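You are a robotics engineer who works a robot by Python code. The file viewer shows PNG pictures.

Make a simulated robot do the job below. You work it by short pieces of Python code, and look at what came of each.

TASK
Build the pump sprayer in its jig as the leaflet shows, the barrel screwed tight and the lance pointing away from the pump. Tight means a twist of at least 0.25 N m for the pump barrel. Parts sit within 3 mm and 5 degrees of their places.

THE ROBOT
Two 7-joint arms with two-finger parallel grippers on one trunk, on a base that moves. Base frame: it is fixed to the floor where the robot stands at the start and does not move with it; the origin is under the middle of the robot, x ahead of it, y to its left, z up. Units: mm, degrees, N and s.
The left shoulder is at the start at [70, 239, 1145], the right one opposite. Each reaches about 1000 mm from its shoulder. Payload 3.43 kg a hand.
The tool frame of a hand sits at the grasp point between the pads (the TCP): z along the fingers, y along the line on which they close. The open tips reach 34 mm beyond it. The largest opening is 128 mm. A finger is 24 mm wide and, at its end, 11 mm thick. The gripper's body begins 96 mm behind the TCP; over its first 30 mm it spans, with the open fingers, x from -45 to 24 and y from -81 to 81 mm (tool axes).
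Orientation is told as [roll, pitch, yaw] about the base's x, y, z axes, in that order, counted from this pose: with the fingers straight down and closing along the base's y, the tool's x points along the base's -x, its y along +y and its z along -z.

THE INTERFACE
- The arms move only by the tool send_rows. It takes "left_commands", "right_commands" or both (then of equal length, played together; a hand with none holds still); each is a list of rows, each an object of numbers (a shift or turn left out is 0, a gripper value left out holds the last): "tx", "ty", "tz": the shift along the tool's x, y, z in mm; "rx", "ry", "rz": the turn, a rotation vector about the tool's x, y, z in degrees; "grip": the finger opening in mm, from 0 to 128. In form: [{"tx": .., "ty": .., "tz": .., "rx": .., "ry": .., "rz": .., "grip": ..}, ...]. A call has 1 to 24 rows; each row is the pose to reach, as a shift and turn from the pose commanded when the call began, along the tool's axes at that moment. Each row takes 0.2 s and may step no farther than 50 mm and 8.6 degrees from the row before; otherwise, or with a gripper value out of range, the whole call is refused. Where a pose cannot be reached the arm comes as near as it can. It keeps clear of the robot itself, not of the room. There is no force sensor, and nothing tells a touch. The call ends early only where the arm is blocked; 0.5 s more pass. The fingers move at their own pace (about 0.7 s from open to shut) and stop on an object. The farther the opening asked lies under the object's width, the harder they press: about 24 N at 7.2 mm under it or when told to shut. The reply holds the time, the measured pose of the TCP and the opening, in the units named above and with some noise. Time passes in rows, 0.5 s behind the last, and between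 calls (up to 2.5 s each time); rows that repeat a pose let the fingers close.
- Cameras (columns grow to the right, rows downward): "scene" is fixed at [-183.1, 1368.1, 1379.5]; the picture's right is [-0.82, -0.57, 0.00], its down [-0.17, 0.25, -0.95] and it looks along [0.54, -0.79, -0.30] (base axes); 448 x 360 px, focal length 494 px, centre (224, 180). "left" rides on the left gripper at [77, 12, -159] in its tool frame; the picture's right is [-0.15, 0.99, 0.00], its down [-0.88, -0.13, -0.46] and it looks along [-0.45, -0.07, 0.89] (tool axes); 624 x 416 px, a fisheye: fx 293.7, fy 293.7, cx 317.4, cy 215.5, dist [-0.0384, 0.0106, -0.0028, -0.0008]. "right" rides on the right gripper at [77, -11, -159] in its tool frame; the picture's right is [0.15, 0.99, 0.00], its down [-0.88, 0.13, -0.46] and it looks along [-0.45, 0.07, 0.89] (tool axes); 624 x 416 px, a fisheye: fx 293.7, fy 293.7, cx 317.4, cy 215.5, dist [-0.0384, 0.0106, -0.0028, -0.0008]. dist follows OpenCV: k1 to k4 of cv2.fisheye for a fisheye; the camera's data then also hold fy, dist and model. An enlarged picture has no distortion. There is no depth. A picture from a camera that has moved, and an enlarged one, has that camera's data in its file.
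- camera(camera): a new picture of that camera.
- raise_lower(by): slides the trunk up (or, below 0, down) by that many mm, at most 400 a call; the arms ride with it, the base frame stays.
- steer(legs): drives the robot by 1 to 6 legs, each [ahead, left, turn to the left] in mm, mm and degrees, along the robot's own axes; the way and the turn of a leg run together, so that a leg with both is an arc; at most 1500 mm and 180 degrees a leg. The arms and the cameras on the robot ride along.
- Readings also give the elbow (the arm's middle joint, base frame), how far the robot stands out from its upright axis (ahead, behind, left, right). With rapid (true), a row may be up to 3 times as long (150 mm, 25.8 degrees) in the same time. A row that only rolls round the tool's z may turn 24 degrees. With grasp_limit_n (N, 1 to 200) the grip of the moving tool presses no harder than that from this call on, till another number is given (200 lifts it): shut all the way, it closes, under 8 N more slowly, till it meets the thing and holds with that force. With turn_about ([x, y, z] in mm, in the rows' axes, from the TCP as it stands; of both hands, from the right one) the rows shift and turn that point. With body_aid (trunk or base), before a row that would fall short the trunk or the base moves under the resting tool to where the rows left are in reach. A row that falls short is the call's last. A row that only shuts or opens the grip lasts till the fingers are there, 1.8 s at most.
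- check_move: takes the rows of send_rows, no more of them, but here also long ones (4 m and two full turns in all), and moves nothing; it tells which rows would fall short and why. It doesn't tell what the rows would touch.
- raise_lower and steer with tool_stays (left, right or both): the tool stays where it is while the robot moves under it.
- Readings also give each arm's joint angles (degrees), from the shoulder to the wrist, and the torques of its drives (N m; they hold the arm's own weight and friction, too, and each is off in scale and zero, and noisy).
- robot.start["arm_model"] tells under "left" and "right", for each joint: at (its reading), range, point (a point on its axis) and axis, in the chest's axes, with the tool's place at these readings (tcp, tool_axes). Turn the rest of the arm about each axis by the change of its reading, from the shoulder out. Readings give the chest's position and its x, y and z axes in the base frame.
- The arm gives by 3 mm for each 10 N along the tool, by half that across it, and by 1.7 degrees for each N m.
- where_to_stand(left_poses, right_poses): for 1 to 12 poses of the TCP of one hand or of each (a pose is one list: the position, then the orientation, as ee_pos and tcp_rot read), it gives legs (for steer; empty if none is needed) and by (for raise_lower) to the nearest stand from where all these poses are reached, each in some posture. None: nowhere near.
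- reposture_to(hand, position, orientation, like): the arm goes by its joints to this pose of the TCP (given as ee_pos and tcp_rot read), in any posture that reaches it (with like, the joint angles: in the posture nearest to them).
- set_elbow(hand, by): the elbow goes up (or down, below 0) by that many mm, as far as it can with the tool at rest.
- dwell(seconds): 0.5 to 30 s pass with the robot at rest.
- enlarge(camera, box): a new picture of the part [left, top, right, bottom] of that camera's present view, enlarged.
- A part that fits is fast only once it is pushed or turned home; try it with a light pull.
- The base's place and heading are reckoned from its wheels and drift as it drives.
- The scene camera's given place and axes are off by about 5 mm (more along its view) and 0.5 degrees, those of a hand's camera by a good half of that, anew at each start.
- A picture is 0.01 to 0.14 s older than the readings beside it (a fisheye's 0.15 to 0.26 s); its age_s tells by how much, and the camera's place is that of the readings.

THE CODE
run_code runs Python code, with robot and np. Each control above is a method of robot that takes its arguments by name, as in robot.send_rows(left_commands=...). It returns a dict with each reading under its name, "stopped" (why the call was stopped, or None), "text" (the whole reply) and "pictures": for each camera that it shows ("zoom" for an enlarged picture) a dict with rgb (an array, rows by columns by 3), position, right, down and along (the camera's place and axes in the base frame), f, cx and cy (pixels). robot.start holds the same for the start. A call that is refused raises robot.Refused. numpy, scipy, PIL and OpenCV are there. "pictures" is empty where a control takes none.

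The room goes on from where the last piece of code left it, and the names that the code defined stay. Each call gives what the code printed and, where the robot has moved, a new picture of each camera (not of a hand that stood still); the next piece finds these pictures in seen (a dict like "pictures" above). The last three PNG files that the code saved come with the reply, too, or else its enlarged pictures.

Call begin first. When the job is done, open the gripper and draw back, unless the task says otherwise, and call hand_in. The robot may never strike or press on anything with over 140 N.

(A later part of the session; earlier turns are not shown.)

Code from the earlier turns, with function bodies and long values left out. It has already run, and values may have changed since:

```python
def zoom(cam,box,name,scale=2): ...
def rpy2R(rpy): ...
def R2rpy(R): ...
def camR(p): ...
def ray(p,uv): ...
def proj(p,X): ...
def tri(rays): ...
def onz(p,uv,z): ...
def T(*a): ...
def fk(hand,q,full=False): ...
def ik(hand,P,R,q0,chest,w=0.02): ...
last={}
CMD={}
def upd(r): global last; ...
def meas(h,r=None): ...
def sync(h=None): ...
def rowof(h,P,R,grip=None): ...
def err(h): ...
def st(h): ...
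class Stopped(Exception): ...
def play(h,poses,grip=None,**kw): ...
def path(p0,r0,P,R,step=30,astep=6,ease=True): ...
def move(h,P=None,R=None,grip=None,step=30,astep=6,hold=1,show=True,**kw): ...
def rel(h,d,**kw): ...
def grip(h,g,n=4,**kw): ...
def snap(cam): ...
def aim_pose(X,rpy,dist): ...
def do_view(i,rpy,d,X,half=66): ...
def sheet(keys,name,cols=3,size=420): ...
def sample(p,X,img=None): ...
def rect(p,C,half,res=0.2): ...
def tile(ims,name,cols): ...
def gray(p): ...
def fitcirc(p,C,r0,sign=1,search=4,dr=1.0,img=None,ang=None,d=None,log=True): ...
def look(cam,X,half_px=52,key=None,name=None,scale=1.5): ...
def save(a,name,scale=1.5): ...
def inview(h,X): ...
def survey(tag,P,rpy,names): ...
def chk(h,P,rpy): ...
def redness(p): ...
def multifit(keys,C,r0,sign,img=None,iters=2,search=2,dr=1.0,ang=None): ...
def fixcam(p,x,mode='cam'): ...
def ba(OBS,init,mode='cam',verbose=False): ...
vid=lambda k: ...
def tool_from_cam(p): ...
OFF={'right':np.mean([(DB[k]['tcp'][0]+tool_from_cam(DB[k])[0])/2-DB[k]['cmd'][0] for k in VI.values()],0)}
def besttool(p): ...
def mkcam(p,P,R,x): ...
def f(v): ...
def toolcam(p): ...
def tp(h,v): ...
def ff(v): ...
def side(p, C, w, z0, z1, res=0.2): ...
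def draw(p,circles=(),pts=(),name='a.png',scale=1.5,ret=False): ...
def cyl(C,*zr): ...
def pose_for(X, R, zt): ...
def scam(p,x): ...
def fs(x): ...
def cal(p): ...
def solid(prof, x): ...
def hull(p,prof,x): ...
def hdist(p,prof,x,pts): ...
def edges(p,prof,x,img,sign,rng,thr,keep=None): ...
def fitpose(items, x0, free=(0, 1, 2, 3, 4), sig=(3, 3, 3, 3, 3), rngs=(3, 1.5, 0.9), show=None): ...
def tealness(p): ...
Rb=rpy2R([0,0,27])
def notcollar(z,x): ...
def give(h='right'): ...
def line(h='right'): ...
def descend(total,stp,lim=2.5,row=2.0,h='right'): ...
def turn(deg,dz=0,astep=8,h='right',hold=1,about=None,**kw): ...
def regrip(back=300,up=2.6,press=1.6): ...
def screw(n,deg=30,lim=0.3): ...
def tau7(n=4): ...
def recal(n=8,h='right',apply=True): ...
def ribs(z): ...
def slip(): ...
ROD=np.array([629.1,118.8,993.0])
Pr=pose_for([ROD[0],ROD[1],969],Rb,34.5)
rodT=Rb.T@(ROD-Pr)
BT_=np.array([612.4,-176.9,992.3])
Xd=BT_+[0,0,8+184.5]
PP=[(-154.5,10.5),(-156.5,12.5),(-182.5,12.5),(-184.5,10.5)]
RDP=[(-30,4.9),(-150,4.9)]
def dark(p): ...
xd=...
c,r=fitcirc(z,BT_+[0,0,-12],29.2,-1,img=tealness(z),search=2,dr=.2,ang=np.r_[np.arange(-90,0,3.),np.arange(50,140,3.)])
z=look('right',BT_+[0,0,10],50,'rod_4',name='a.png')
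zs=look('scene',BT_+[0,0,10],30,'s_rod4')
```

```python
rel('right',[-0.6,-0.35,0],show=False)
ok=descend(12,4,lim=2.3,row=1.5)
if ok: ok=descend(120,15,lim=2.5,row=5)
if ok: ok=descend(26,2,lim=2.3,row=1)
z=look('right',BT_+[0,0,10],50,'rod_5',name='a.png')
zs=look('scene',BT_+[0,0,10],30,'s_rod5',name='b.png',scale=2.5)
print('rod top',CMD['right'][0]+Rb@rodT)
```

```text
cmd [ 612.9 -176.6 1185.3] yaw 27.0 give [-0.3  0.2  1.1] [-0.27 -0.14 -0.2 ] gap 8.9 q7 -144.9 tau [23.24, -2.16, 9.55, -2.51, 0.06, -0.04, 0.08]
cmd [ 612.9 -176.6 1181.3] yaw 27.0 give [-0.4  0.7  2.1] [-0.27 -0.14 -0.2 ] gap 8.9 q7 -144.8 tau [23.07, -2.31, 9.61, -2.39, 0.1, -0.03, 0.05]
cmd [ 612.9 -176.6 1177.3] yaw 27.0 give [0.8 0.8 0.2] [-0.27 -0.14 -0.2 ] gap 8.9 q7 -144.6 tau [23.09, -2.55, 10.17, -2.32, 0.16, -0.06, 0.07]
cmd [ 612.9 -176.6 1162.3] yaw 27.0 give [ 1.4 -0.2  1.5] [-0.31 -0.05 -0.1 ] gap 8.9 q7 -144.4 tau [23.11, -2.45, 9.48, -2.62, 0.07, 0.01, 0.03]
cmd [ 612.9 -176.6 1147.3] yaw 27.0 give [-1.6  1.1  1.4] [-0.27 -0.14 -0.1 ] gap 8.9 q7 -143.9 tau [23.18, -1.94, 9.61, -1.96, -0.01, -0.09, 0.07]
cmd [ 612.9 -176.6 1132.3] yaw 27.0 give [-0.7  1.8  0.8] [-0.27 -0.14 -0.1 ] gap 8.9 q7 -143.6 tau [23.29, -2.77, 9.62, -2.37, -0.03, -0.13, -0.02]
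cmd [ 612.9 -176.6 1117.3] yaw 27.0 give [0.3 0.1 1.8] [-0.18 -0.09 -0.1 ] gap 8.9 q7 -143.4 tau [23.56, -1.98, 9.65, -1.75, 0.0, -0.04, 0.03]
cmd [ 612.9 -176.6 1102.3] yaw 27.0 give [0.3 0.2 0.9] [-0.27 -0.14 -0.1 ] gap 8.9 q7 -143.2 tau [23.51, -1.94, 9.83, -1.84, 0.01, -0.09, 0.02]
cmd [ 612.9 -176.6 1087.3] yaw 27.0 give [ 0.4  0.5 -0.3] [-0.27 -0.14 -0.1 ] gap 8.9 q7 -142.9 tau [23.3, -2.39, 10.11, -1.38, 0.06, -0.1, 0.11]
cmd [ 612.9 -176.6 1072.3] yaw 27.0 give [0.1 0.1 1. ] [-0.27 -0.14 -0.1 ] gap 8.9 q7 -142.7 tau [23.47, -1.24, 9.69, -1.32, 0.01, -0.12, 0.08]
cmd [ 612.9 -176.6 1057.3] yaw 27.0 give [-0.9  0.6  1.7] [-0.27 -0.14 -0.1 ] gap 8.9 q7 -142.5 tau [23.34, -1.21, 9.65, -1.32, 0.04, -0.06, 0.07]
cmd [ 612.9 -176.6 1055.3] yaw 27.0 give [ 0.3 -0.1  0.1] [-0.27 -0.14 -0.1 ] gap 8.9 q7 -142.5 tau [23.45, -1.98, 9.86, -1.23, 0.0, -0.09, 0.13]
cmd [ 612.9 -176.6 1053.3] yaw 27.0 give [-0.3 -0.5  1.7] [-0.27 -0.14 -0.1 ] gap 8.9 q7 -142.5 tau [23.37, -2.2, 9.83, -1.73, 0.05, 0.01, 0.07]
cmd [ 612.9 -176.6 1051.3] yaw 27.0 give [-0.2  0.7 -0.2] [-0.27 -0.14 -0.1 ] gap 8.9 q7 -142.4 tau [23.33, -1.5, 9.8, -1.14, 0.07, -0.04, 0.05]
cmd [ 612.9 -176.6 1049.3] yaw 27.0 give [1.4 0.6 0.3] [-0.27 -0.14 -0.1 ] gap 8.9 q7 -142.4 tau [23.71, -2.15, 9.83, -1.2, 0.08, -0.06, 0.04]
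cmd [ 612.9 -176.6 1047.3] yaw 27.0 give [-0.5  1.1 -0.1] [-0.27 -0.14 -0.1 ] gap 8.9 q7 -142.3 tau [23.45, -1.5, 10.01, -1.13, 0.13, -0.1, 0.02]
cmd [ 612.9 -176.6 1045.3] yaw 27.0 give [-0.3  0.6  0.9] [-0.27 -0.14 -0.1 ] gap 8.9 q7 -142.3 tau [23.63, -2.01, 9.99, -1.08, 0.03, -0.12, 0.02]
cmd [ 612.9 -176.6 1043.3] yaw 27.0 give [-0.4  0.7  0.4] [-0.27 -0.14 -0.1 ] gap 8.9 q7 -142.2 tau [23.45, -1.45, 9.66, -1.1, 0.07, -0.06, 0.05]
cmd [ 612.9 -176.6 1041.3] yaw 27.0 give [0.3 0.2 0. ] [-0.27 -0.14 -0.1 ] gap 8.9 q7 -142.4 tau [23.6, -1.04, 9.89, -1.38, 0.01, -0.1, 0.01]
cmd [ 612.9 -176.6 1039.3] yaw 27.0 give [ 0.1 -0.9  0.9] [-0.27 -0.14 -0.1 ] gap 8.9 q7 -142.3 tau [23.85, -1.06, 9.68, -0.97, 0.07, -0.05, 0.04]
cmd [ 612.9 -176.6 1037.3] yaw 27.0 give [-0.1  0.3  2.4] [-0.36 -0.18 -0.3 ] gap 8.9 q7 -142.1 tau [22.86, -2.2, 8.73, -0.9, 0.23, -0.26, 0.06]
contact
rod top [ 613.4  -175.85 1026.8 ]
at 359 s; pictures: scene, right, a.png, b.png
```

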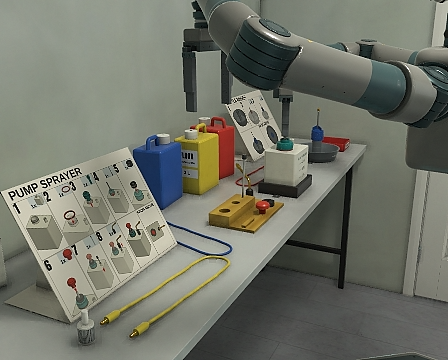

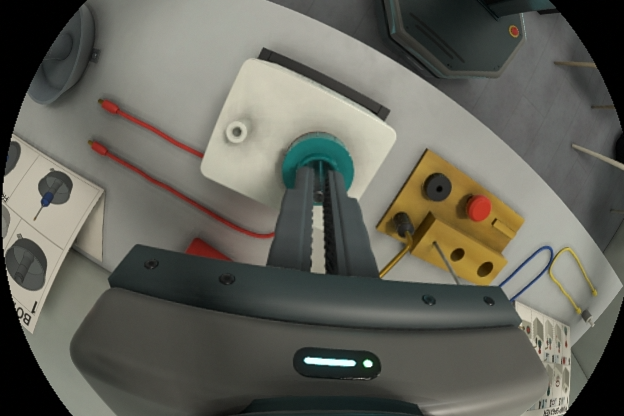

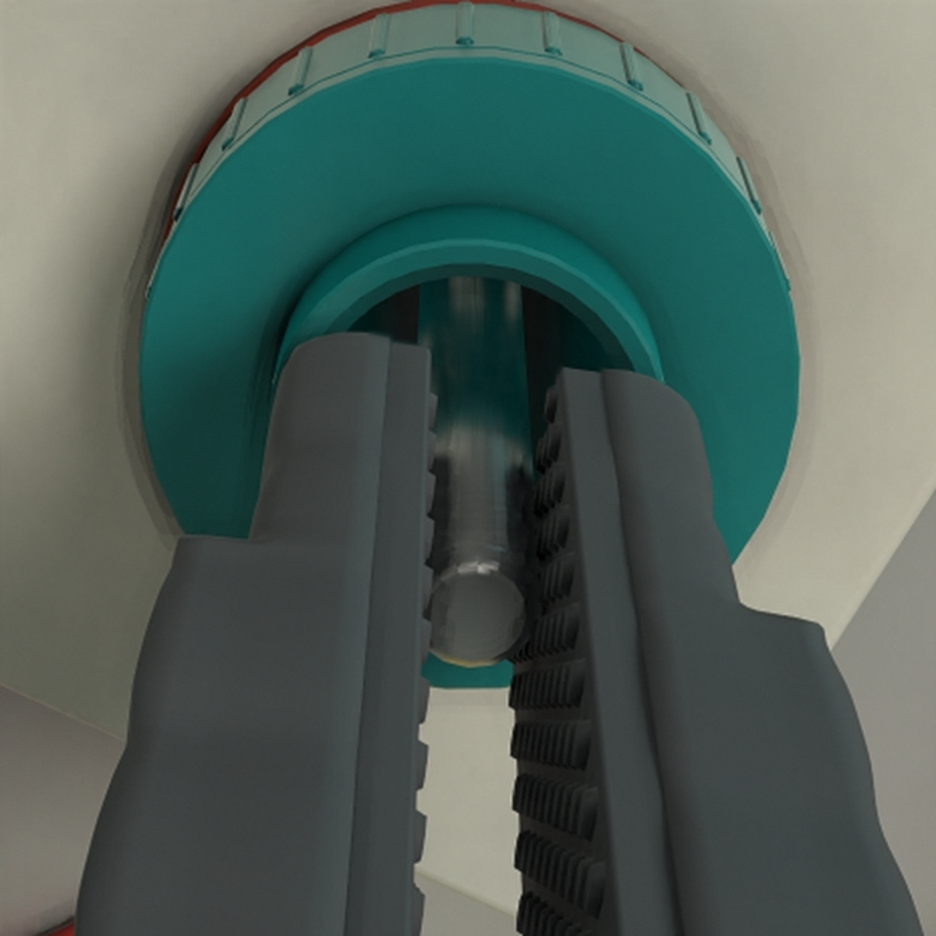

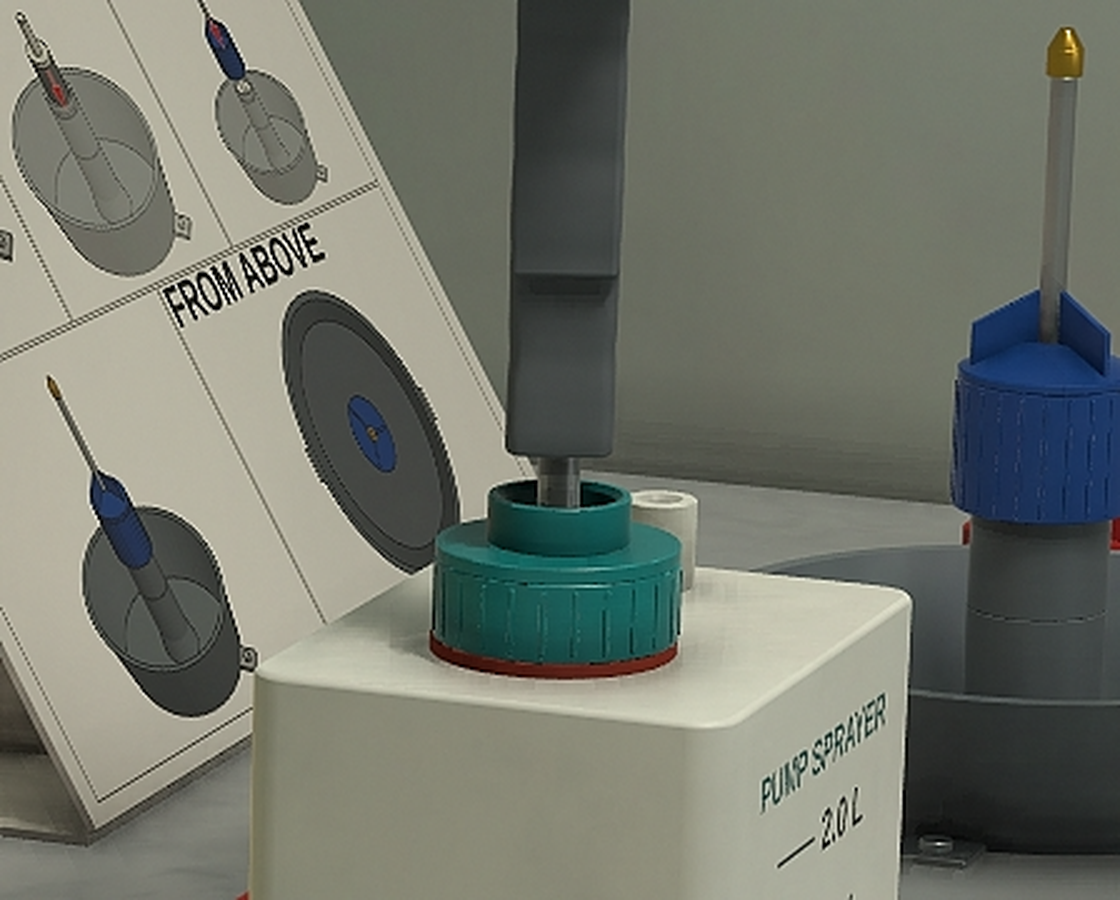

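```python
for i in range(2):
    rel('right',[0,0,-1.5],step=1,show=False); line()
rel('right',[0,0,3.8],step=2,show=False); line()
play('right',[CMD['right']]*4,30)
rel('right',[0,0,45],step=10,show=False); line()
RT=np.array([612.6,-176.7,1028.3])
z=look('right',RT+[0,0,-15],50,'rod_6')
zs=look('scene',RT+[0,0,-20],30,'s_rod6')
draw(z,cyl(RT,(1028.3,3.7),(1027,4.9))+cyl(BT_,(992.3,16.7)),name='a.png')
draw(zs,cyl(RT,(1028.3,4.9))+cyl(BT_,(992.3,16.7)),name='b.png',scale=2.5)
```

```text
cmd [ 612.9 -176.6 1035.8] yaw 27.0 give [0.2 0.4 3.9] [-0.4  -0.09 -0.2 ] gap 8.9 q7 -142.2 tau [21.36, -2.58, 8.79, -1.66, 0.15, -0.2, -0.03]
cmd [ 612.9 -176.6 1034.3] yaw 27.0 give [0.2 0.3 5.3] [-0.36 -0.18 -0.2 ] gap 8.9 q7 -142.3 tau [19.61, -2.58, 7.13, -0.95, 0.16, -0.25, -0.01]
cmd [ 612.9 -176.6 1038.1] yaw 27.0 give [0.2 0.2 1.6] [-0.36 -0.18 -0.2 ] gap 8.9 q7 -142.2 tau [23.14, -1.3, 9.74, -1.13, 0.08, -0.1, 0.03]
cmd [ 612.9 -176.6 1083.1] yaw 27.0 give [-0.7  1.3 -0.2] [-0.05  0.09 -0.3 ] gap 29.7 q7 -143.1 tau [23.75, -1.96, 9.87, -1.82, 0.22, 0.08, 0.03]
at 364 s; pictures: scene, right, a.png, b.png
```

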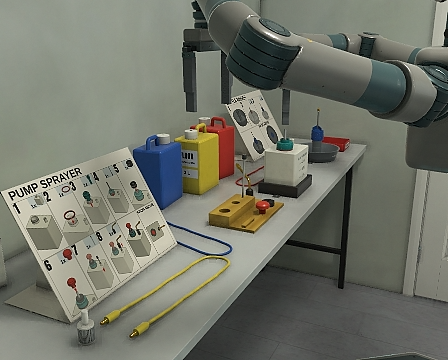

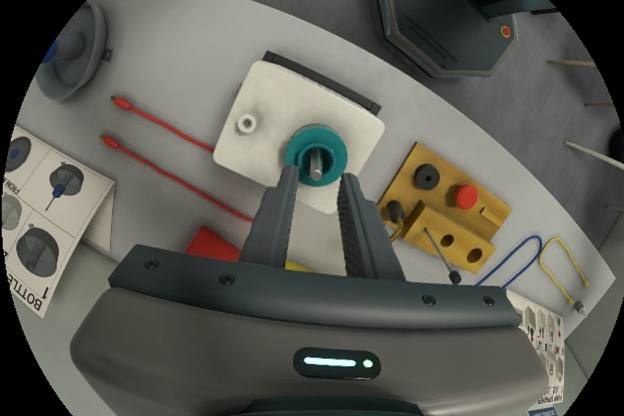

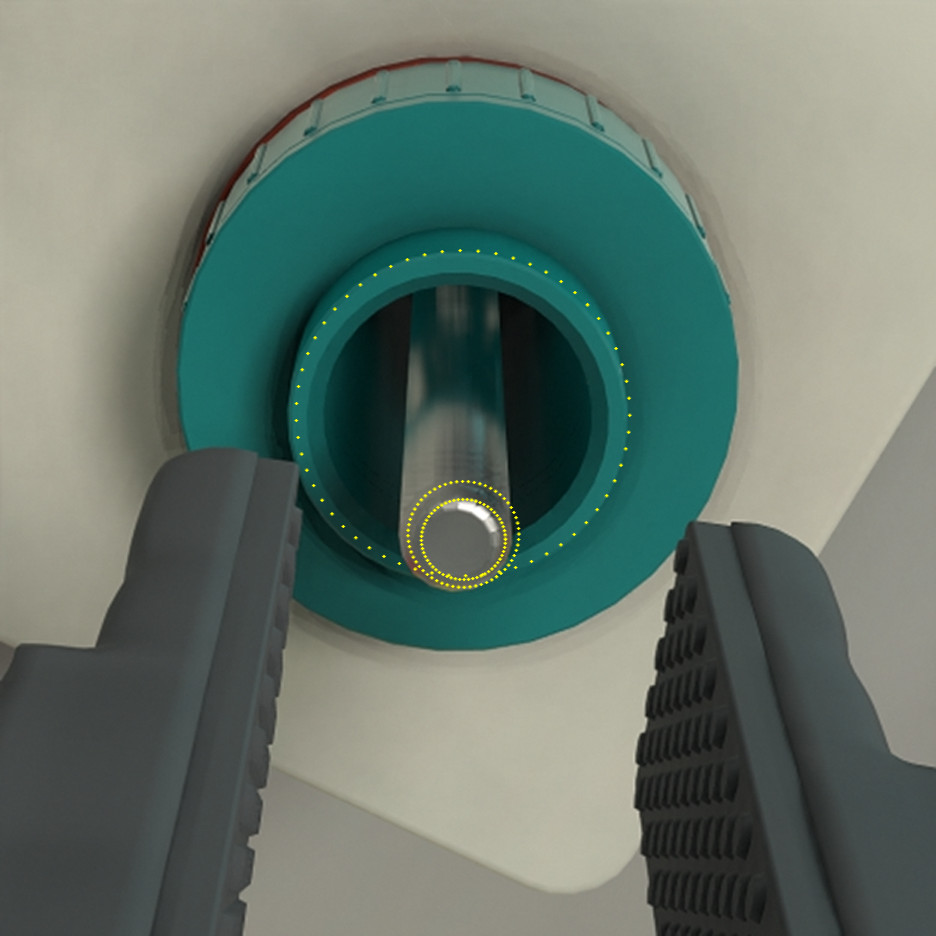

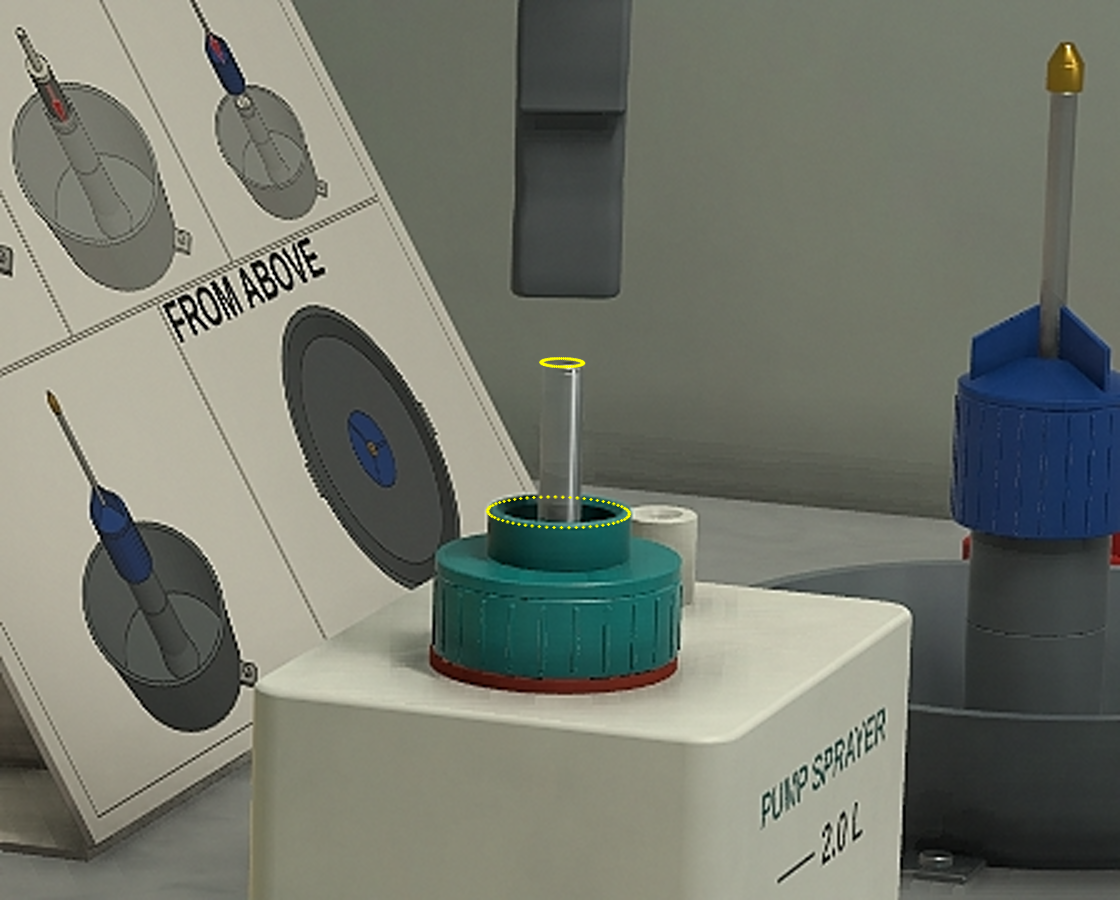

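```python
CAP=np.array([569.3,13.2,824.7])
rel('right',[0,0,30],show=False,grip=56)
move('right',pose_for([CAP[0]-8,CAP[1],1070],Rb,34.5),Rb,show=False)
move('right',pose_for([CAP[0]-8,CAP[1]-4,900],Rb,34.5),Rb,show=False)
move('right',pose_for([CAP[0],CAP[1],835],Rb,34.5),Rb,step=15,hold=3,show=False); line()
z=look('right',CAP,55,'cap_1')
zs=look('scene',CAP+[10,0,65],36,'s_cap1',name='b.png',scale=2.5)
c,r=fitcirc(z,CAP,5.3,-1,img=redness(z),search=2,dr=.3); print(c,r)
c2,r=fitcirc(z,CAP,21,1,img=redness(z),search=2,dr=.3,ang=np.arange(-60,115,3.)); print(c2,r)
draw(z,cyl(CAP,(824.7,21),(824.7,5.3),(809,21)),name='a.png')
```

```text
cmd [568.8  12.5 869.5] yaw 27.0 give [1.5 0.6 1. ] [ 0.09  0.05 -0.3 ] gap 55.6 q7 -123.6 tau [24.17, -1.25, 9.52, 0.21, 0.09, -0.06, 0.02]
[570.    12.58 824.7 ] 5.527179230153509
[569.93  12.6  824.7 ] 20.51793734877588
at 371 s; pictures: scene, right, b.png, a.png
```

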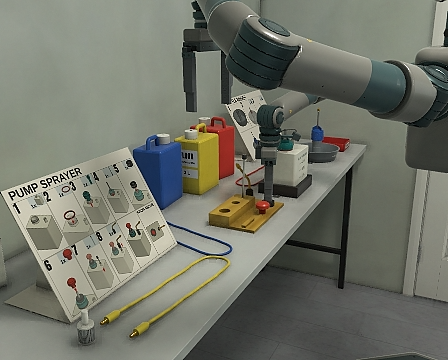

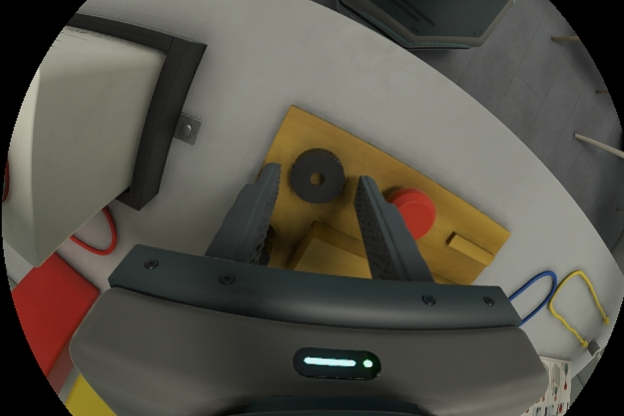

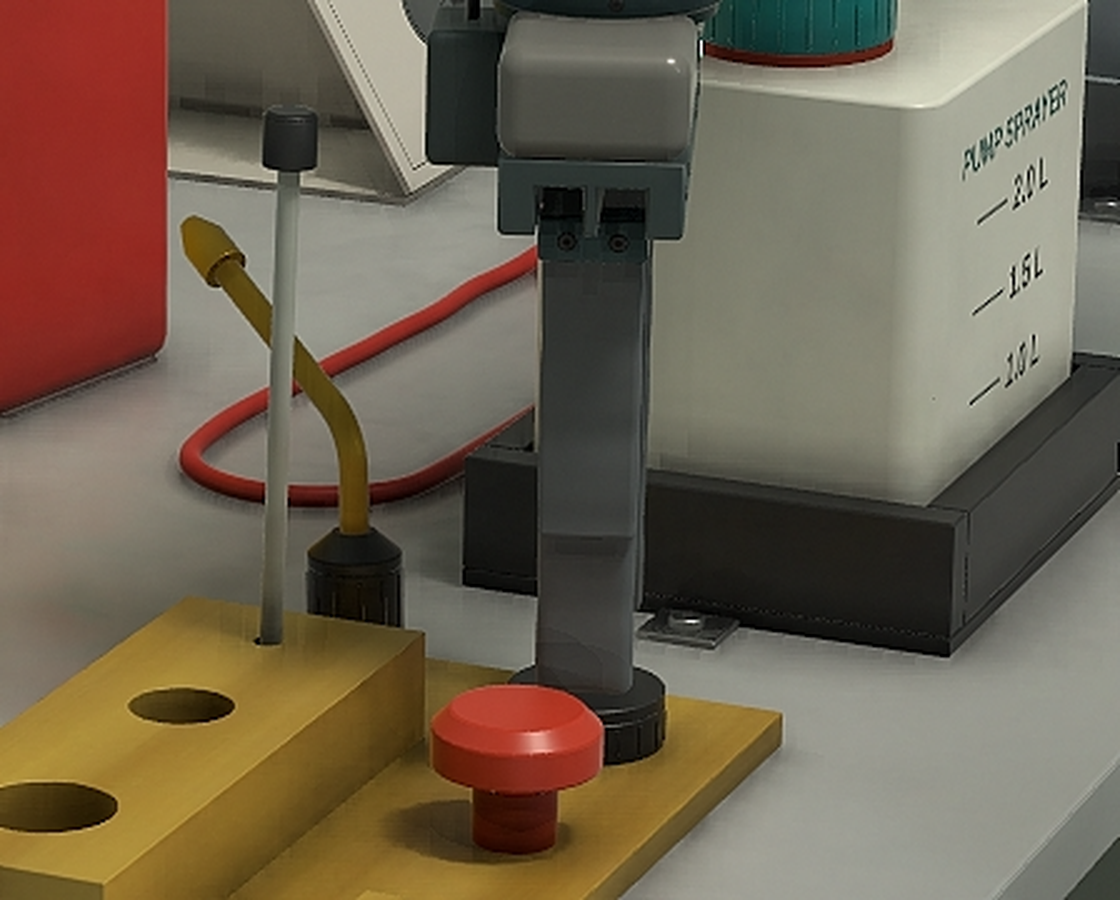

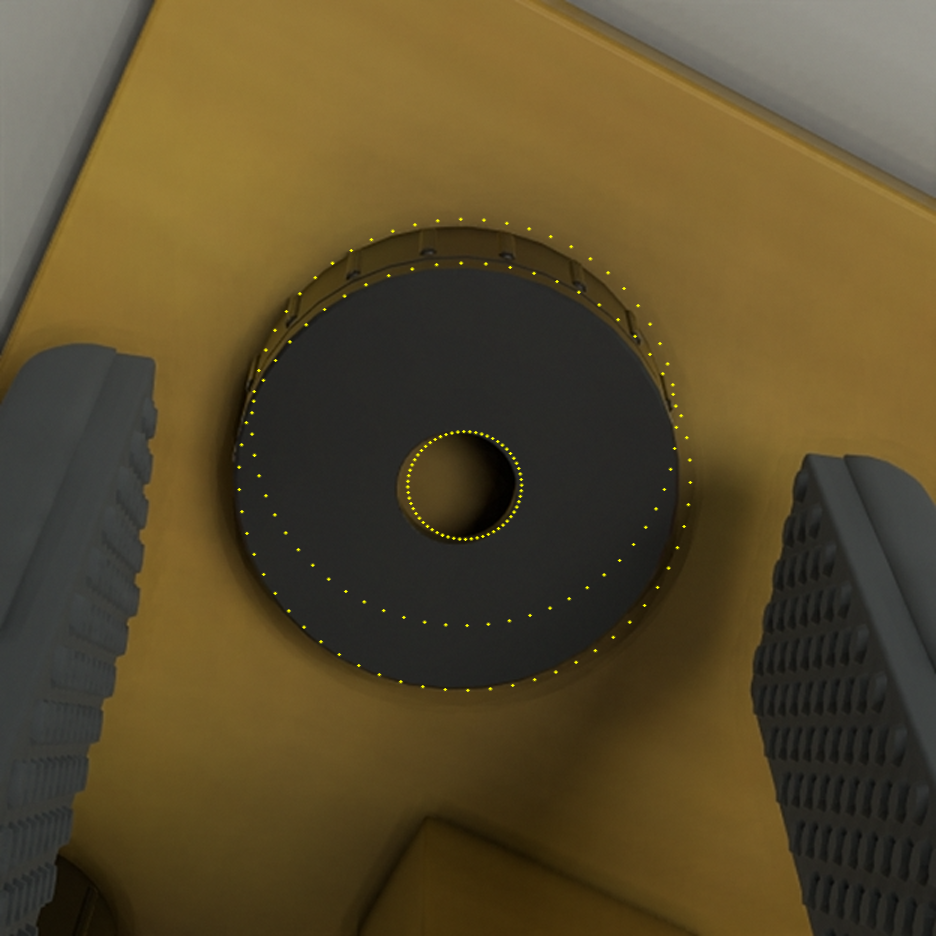

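```python
CAP=np.array([569.8,12.7,824.7])
Pc=pose_for([CAP[0],CAP[1],811.3],Rb,34.5)
move('right',Pc,Rb,grip=52,step=6,hold=2,show=False); line()
play('right',[CMD['right']]*6,0); line()
capT=Rb.T@(CAP-Pc)
rel('right',[0,0,20],step=6,show=False)
rel('right',[-8,-4,60],step=20,show=False)
move('right',[560,5,1120],show=False)
RT=np.array([612.8,-177.0,1028.3])
Xc=RT+[0,0,6+15.7]
move('right',Xc-Rb@capT+[0,0,40],show=False)
move('right',Xc-Rb@capT,step=10,hold=3,show=False); line()
z=look('right',Xc+[0,0,-15],52,'cap_2')
zs=look('scene',RT+[0,0,-5],30,'s_cap2')
draw(z,cyl(Xc,(Xc[2],20.5),(Xc[2],5.5))+cyl(RT,(1027,4.9))+cyl(BT_,(980.3,29.2)),name='a.png')
save(np.ascontiguousarray(zs['rgb'][90:270,112:336]),'b.png',5)
```

```text
cmd [569.3  12.  845.8] yaw 27.0 give [ 1.4 -0.2  0.1] [-0.13  0.04 -0.4 ] gap 51.8 q7 -123.9 tau [24.46, -1.72, 9.65, 0.22, 0.03, -0.07, 0.07]
cmd [569.3  12.  845.8] yaw 27.0 give [1.4 0.3 0.1] [-0.27  0.09 -0.4 ] gap 39.9 q7 -124.0 tau [24.83, -1.12, 9.46, 0.62, 0.11, -0.04, 0.03]
cmd [ 612.3 -177.7 1071.1] yaw 27.0 give [0.3 0.1 0. ] [ 0.05 -0.09 -0.3 ] gap 39.9 q7 -142.7 tau [23.3, -1.61, 9.98, -1.67, 0.05, 0.02, 0.0]
at 384 s; pictures: scene, right, a.png, b.png
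```

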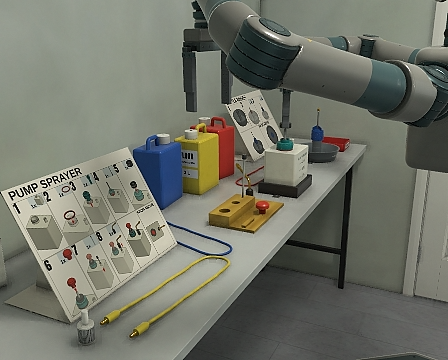

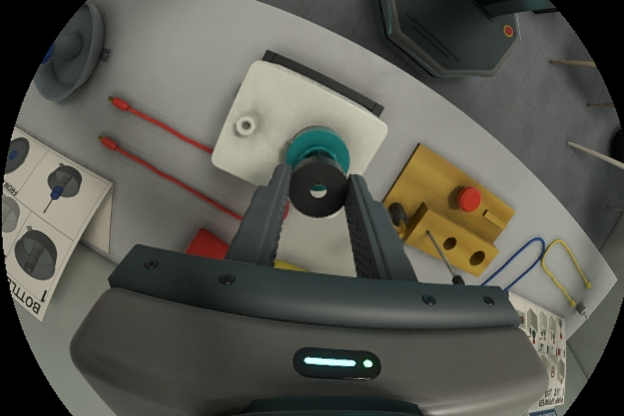

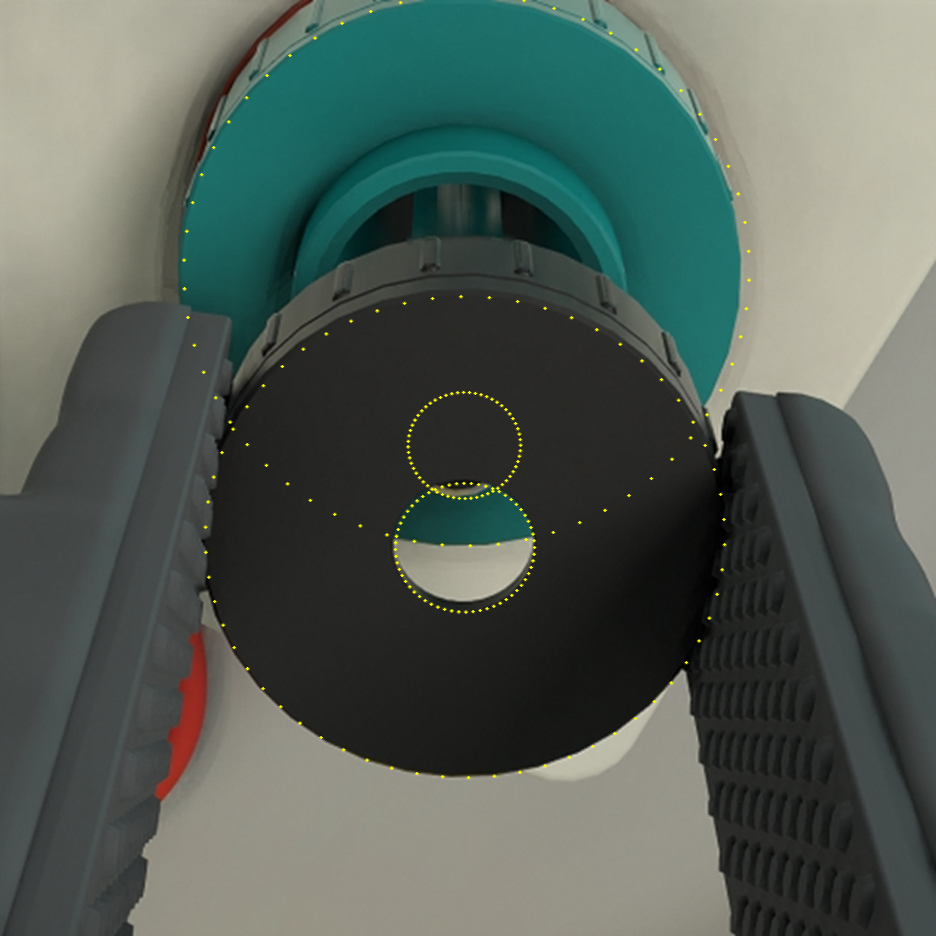

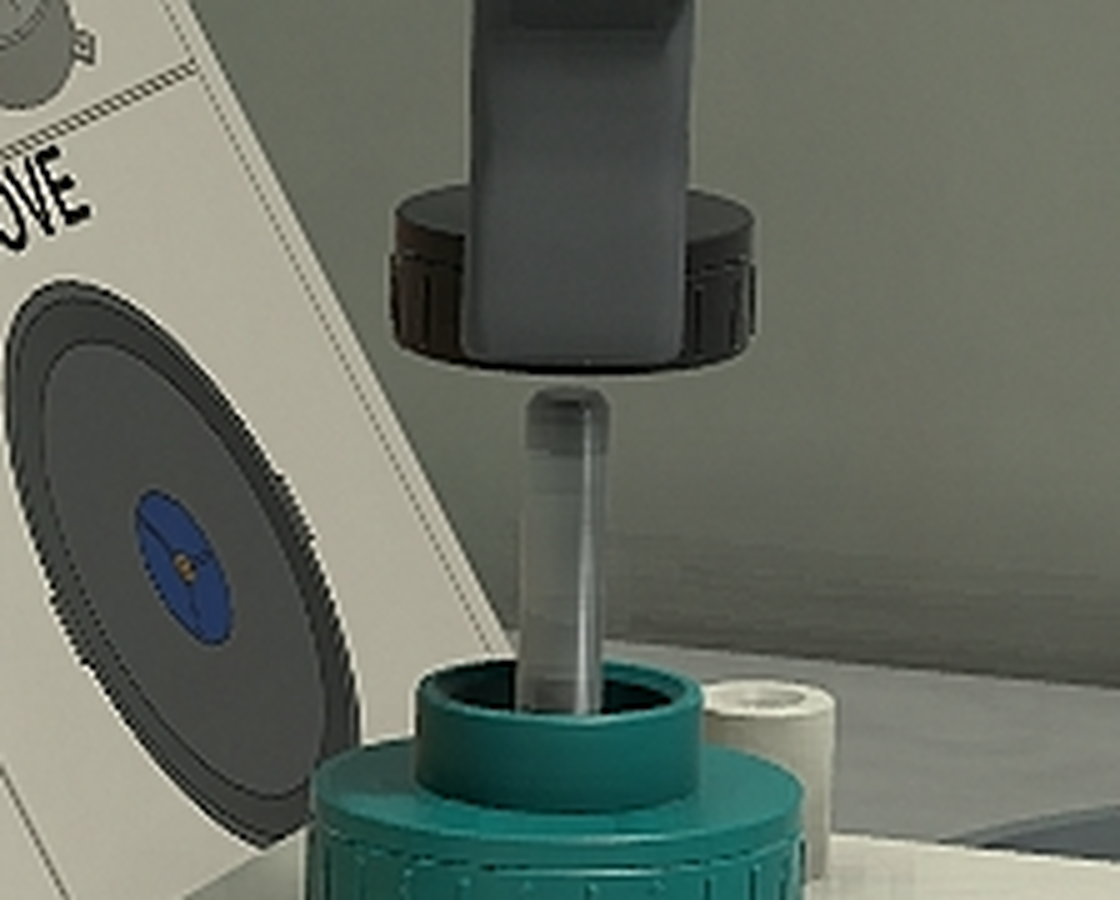

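```python
rel('right',[0.4,-0.3,-16],step=3,hold=2,show=False); line()
z=look('right',Xc+[0,0,-18],50,'cap_3',name='a.png')
zs=look('scene',RT+[0,0,-5],30,'s_cap3')
save(np.ascontiguousarray(zs['rgb'][90:270,112:336]),'b.png',5)
```

```text
cmd [ 612.7 -178.  1055.1] yaw 27.0 give [0.8 1.7 1.1] [ 0.09 -0.18 -0.4 ] gap 39.9 q7 -142.5 tau [23.15, -2.4, 9.94, -1.21, 0.11, -0.06, 0.03]
at 387 s; pictures: scene, right, a.png, b.png
```

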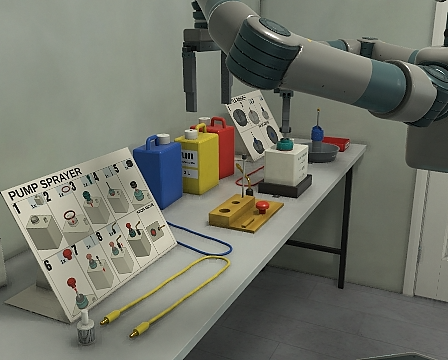

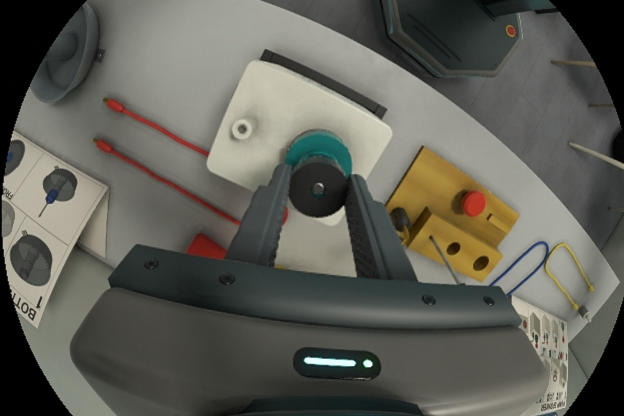

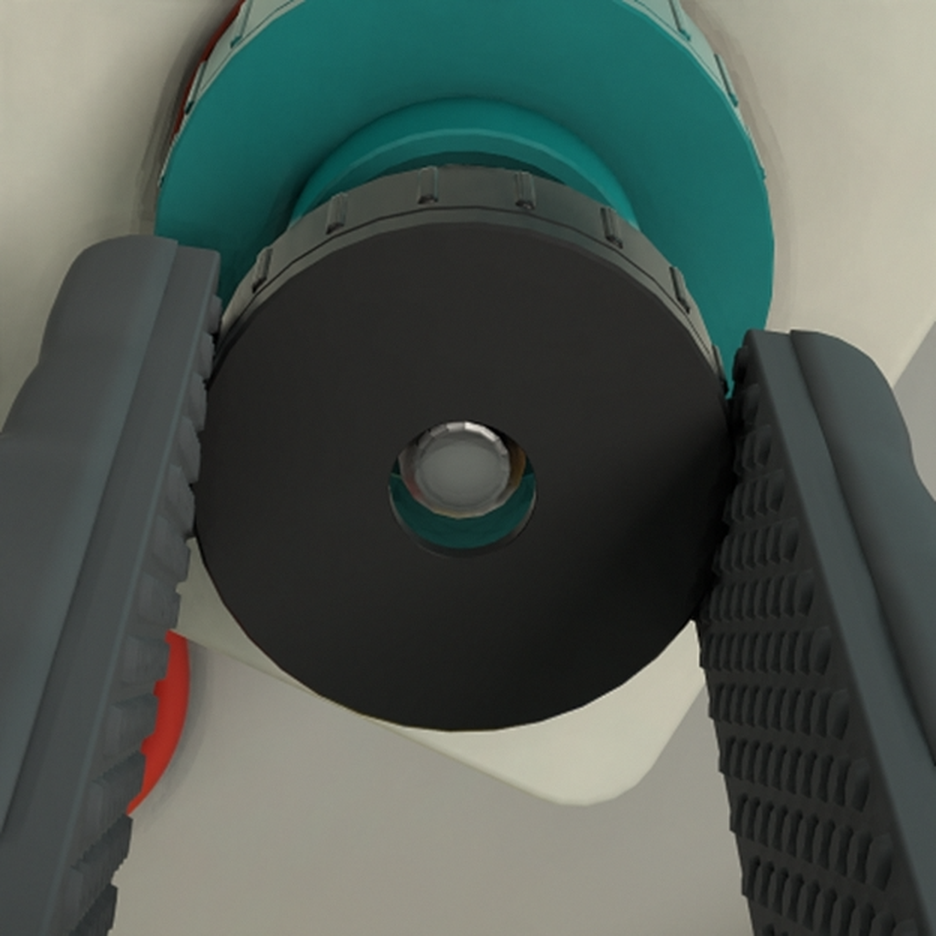

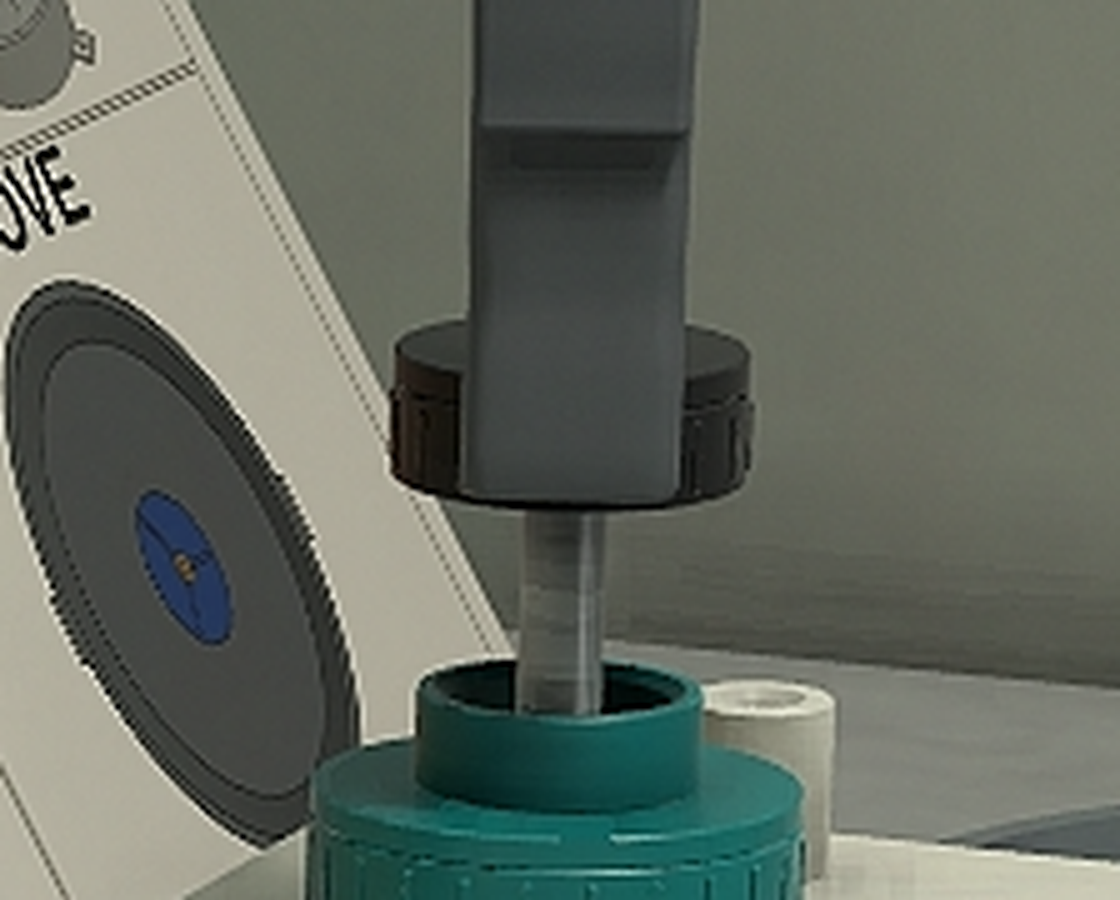

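```python
rel('right',[0.4,0.25,0],show=False)
ok=descend(8,2,lim=2.6,row=1)
if ok: ok=descend(14,7,lim=2.6,row=2)
if ok: ok=descend(20,2,lim=3,row=1)
print('cap top cmd',CMD['right'][0]+Rb@capT)
z=look('right',BT_,50,'cap_4',name='a.png')
zs=look('scene',RT+[0,0,-25],30,'s_cap4')
save(np.ascontiguousarray(zs['rgb'][90:270,112:336]),'b.png',5)
```

```text
cmd [ 613.1 -177.8 1053.1] yaw 27.0 give [-0.2  0.9  1.1] [ 0.14 -0.27 -0.4 ] gap 39.9 q7 -142.6 tau [24.09, -1.87, 9.81, -1.2, 0.0, -0.11, 0.05]
cmd [ 613.1 -177.8 1051.1] yaw 27.0 give [0.7 1.1 0.5] [ 0.09 -0.18 -0.4 ] gap 39.9 q7 -142.5 tau [23.43, -2.05, 9.61, -1.95, 0.04, -0.08, 0.05]
cmd [ 613.1 -177.8 1049.1] yaw 27.0 give [-0.2 -0.3  0.6] [ 0.05 -0.09 -0.2 ] gap 39.9 q7 -142.6 tau [23.11, -1.2, 9.68, -1.77, 0.0, -0.11, 0.0]
cmd [ 613.1 -177.8 1047.1] yaw 27.0 give [ 1.3  1.  -0.1] [ 0.05 -0.09 -0.3 ] gap 39.9 q7 -142.6 tau [23.03, -2.04, 9.63, -1.31, -0.01, -0.12, 0.05]
cmd [ 613.1 -177.8 1040.1] yaw 27.0 give [ 0.2 -0.4  1.8] [ 0.   -0.22 -0.3 ] gap 39.9 q7 -142.4 tau [23.21, -2.27, 9.7, -1.44, 0.0, -0.07, -0.01]
cmd [ 613.1 -177.8 1033.1] yaw 27.0 give [0.5 1.1 0.4] [-0.04 -0.13 -0.2 ] gap 39.9 q7 -142.4 tau [23.25, -0.91, 10.03, -1.02, 0.03, -0.08, 0.08]
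cmd [ 613.1 -177.8 1031.1] yaw 27.0 give [0.5 1.5 1.1] [-0.09 -0.05 -0.3 ] gap 39.9 q7 -142.3 tau [23.25, -1.81, 10.0, -1.19, 0.01, -0.09, 0.1]
cmd [ 613.1 -177.8 1029.1] yaw 27.0 give [-0.2  1.1  0.6] [-0.09 -0.05 -0.3 ] gap 39.9 q7 -142.4 tau [23.48, -2.21, 9.73, -1.4, 0.02, -0.08, 0.08]
cmd [ 613.1 -177.8 1027.1] yaw 27.0 give [0.1 0.3 0.5] [ 0.   0.  -0.2] gap 39.9 q7 -142.3 tau [23.73, -0.89, 10.21, -0.96, -0.01, -0.04, 0.04]
cmd [ 613.1 -177.8 1025.1] yaw 27.0 give [-0.5 -0.7  0.2] [ 0.05 -0.09 -0.2 ] gap 39.9 q7 -142.3 tau [23.36, -1.89, 9.75, -0.78, 0.0, -0.12, 0.06]
cmd [ 613.1 -177.8 1023.1] yaw 27.0 give [-0.1  0.7  0.6] [ 0.05 -0.09 -0.2 ] gap 39.9 q7 -142.2 tau [23.37, -2.02, 9.66, -0.93, 0.05, -0.08, 0.11]
cmd [ 613.1 -177.8 1021.1] yaw 27.0 give [0.5 0.8 1.1] [ 0.05 -0.09 -0.2 ] gap 39.9 q7 -142.3 tau [24.1, -2.06, 10.4, -1.36, 0.12, 0.11, 0.07]
cmd [ 613.1 -177.8 1019.1] yaw 27.0 give [ 1.7  0.7 -0.1] [ 0.05 -0.09 -0.2 ] gap 39.9 q7 -142.3 tau [23.37, -1.58, 9.73, -1.83, -0.16, -0.2, 0.01]
cmd [ 613.1 -177.8 1017.1] yaw 27.0 give [-0.2  0.3  1.9] [-0.09 -0.05 -0.2 ] gap 39.9 q7 -142.3 tau [22.45, -1.98, 9.44, -1.15, -0.24, -0.42, -0.02]
cmd [ 613.1 -177.8 1015.1] yaw 27.0 give [-0.2  0.2  3.9] [ 0.   0.  -0.1] gap 39.9 q7 -142.5 tau [20.85, -1.85, 8.38, -1.89, -0.56, -0.31, -0.03]
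contact
cap top cmd [ 613.6  -177.05  994.  ]
at 400 s; pictures: scene, right, a.png, b.png
```

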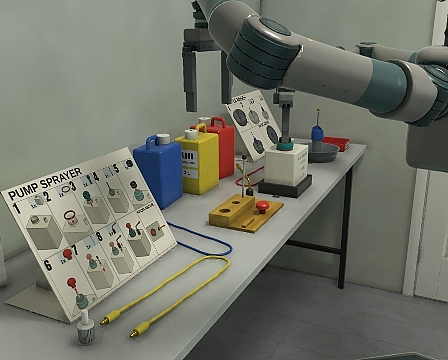

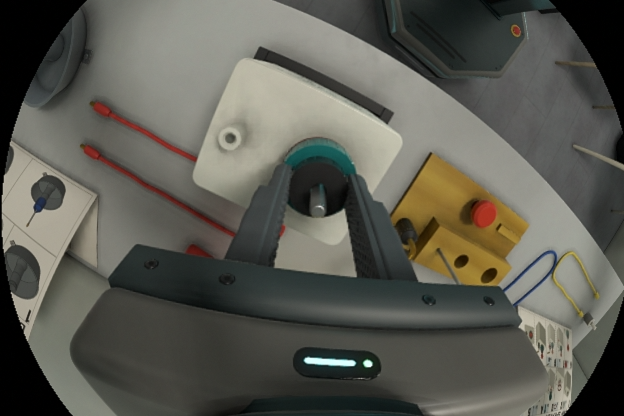

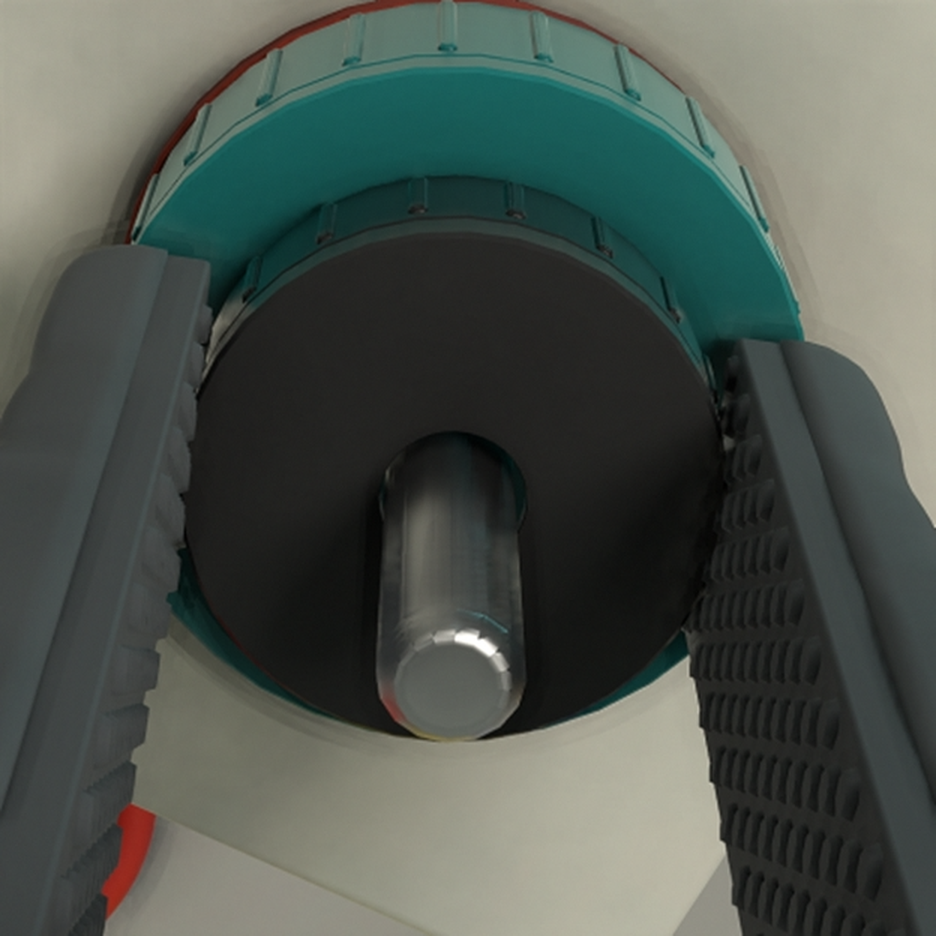

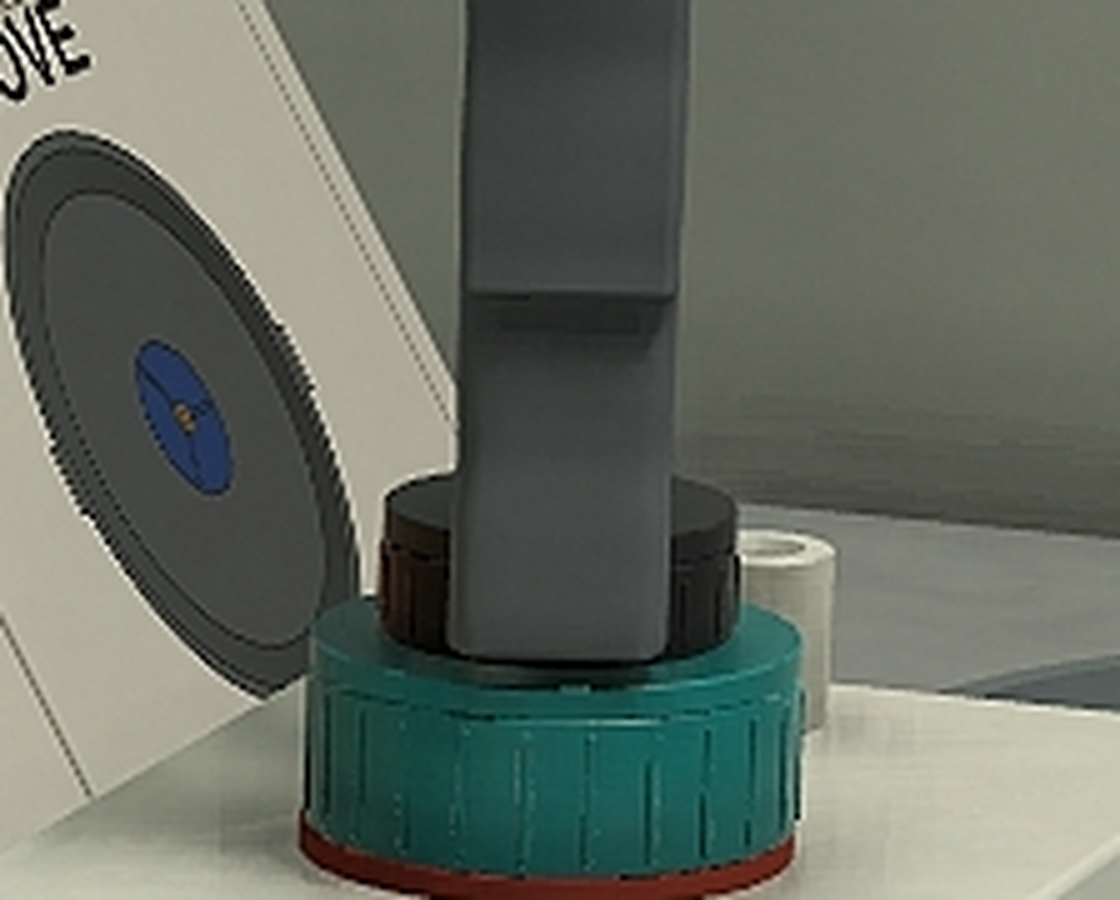

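```python
def zread(): return last['right_ee_pos'][2]-OFF['right'][2]
for i in range(4):
    rel('right',[0,0,-1.2],step=1,show=False); line(); print('   z',round(zread(),1))
zs=look('scene',RT+[0,0,-25],30,'s_cap5')
save(np.ascontiguousarray(zs['rgb'][90:270,112:336]),'a.png',5)
z=look('right',BT_,50,'cap_5',name='c.png')
```

```text
cmd [ 613.1 -177.8 1013.9] yaw 27.0 give [-0.2  0.2  5.1] [-0.09 -0.05 -0.1 ] gap 39.9 q7 -142.4 tau [19.99, -2.51, 6.91, -0.58, -0.29, -0.55, 0.06]
   z 1019.0
cmd [ 613.1 -177.8 1012.7] yaw 27.0 give [-0.2  0.3  6.3] [-0.04 -0.13 -0.1 ] gap 39.9 q7 -142.4 tau [17.45, -2.86, 6.08, -1.14, -0.2, -0.67, -0.02]
   z 1019.0
cmd [ 613.1 -177.8 1011.5] yaw 27.0 give [-0.2  0.3  7.5] [-0.04 -0.13 -0.1 ] gap 39.9 q7 -142.5 tau [16.7, -3.0, 5.24, -1.05, -0.18, -0.75, 0.02]
   z 1019.0
cmd [ 613.1 -177.8 1010.3] yaw 27.0 give [-0.2  0.3  8.7] [-0.04 -0.13 -0.1 ] gap 39.9 q7 -142.5 tau [15.84, -3.04, 4.52, -1.03, -0.25, -0.86, 0.05]
   z 1019.0
at 403 s; pictures: scene, a.png, c.png
```

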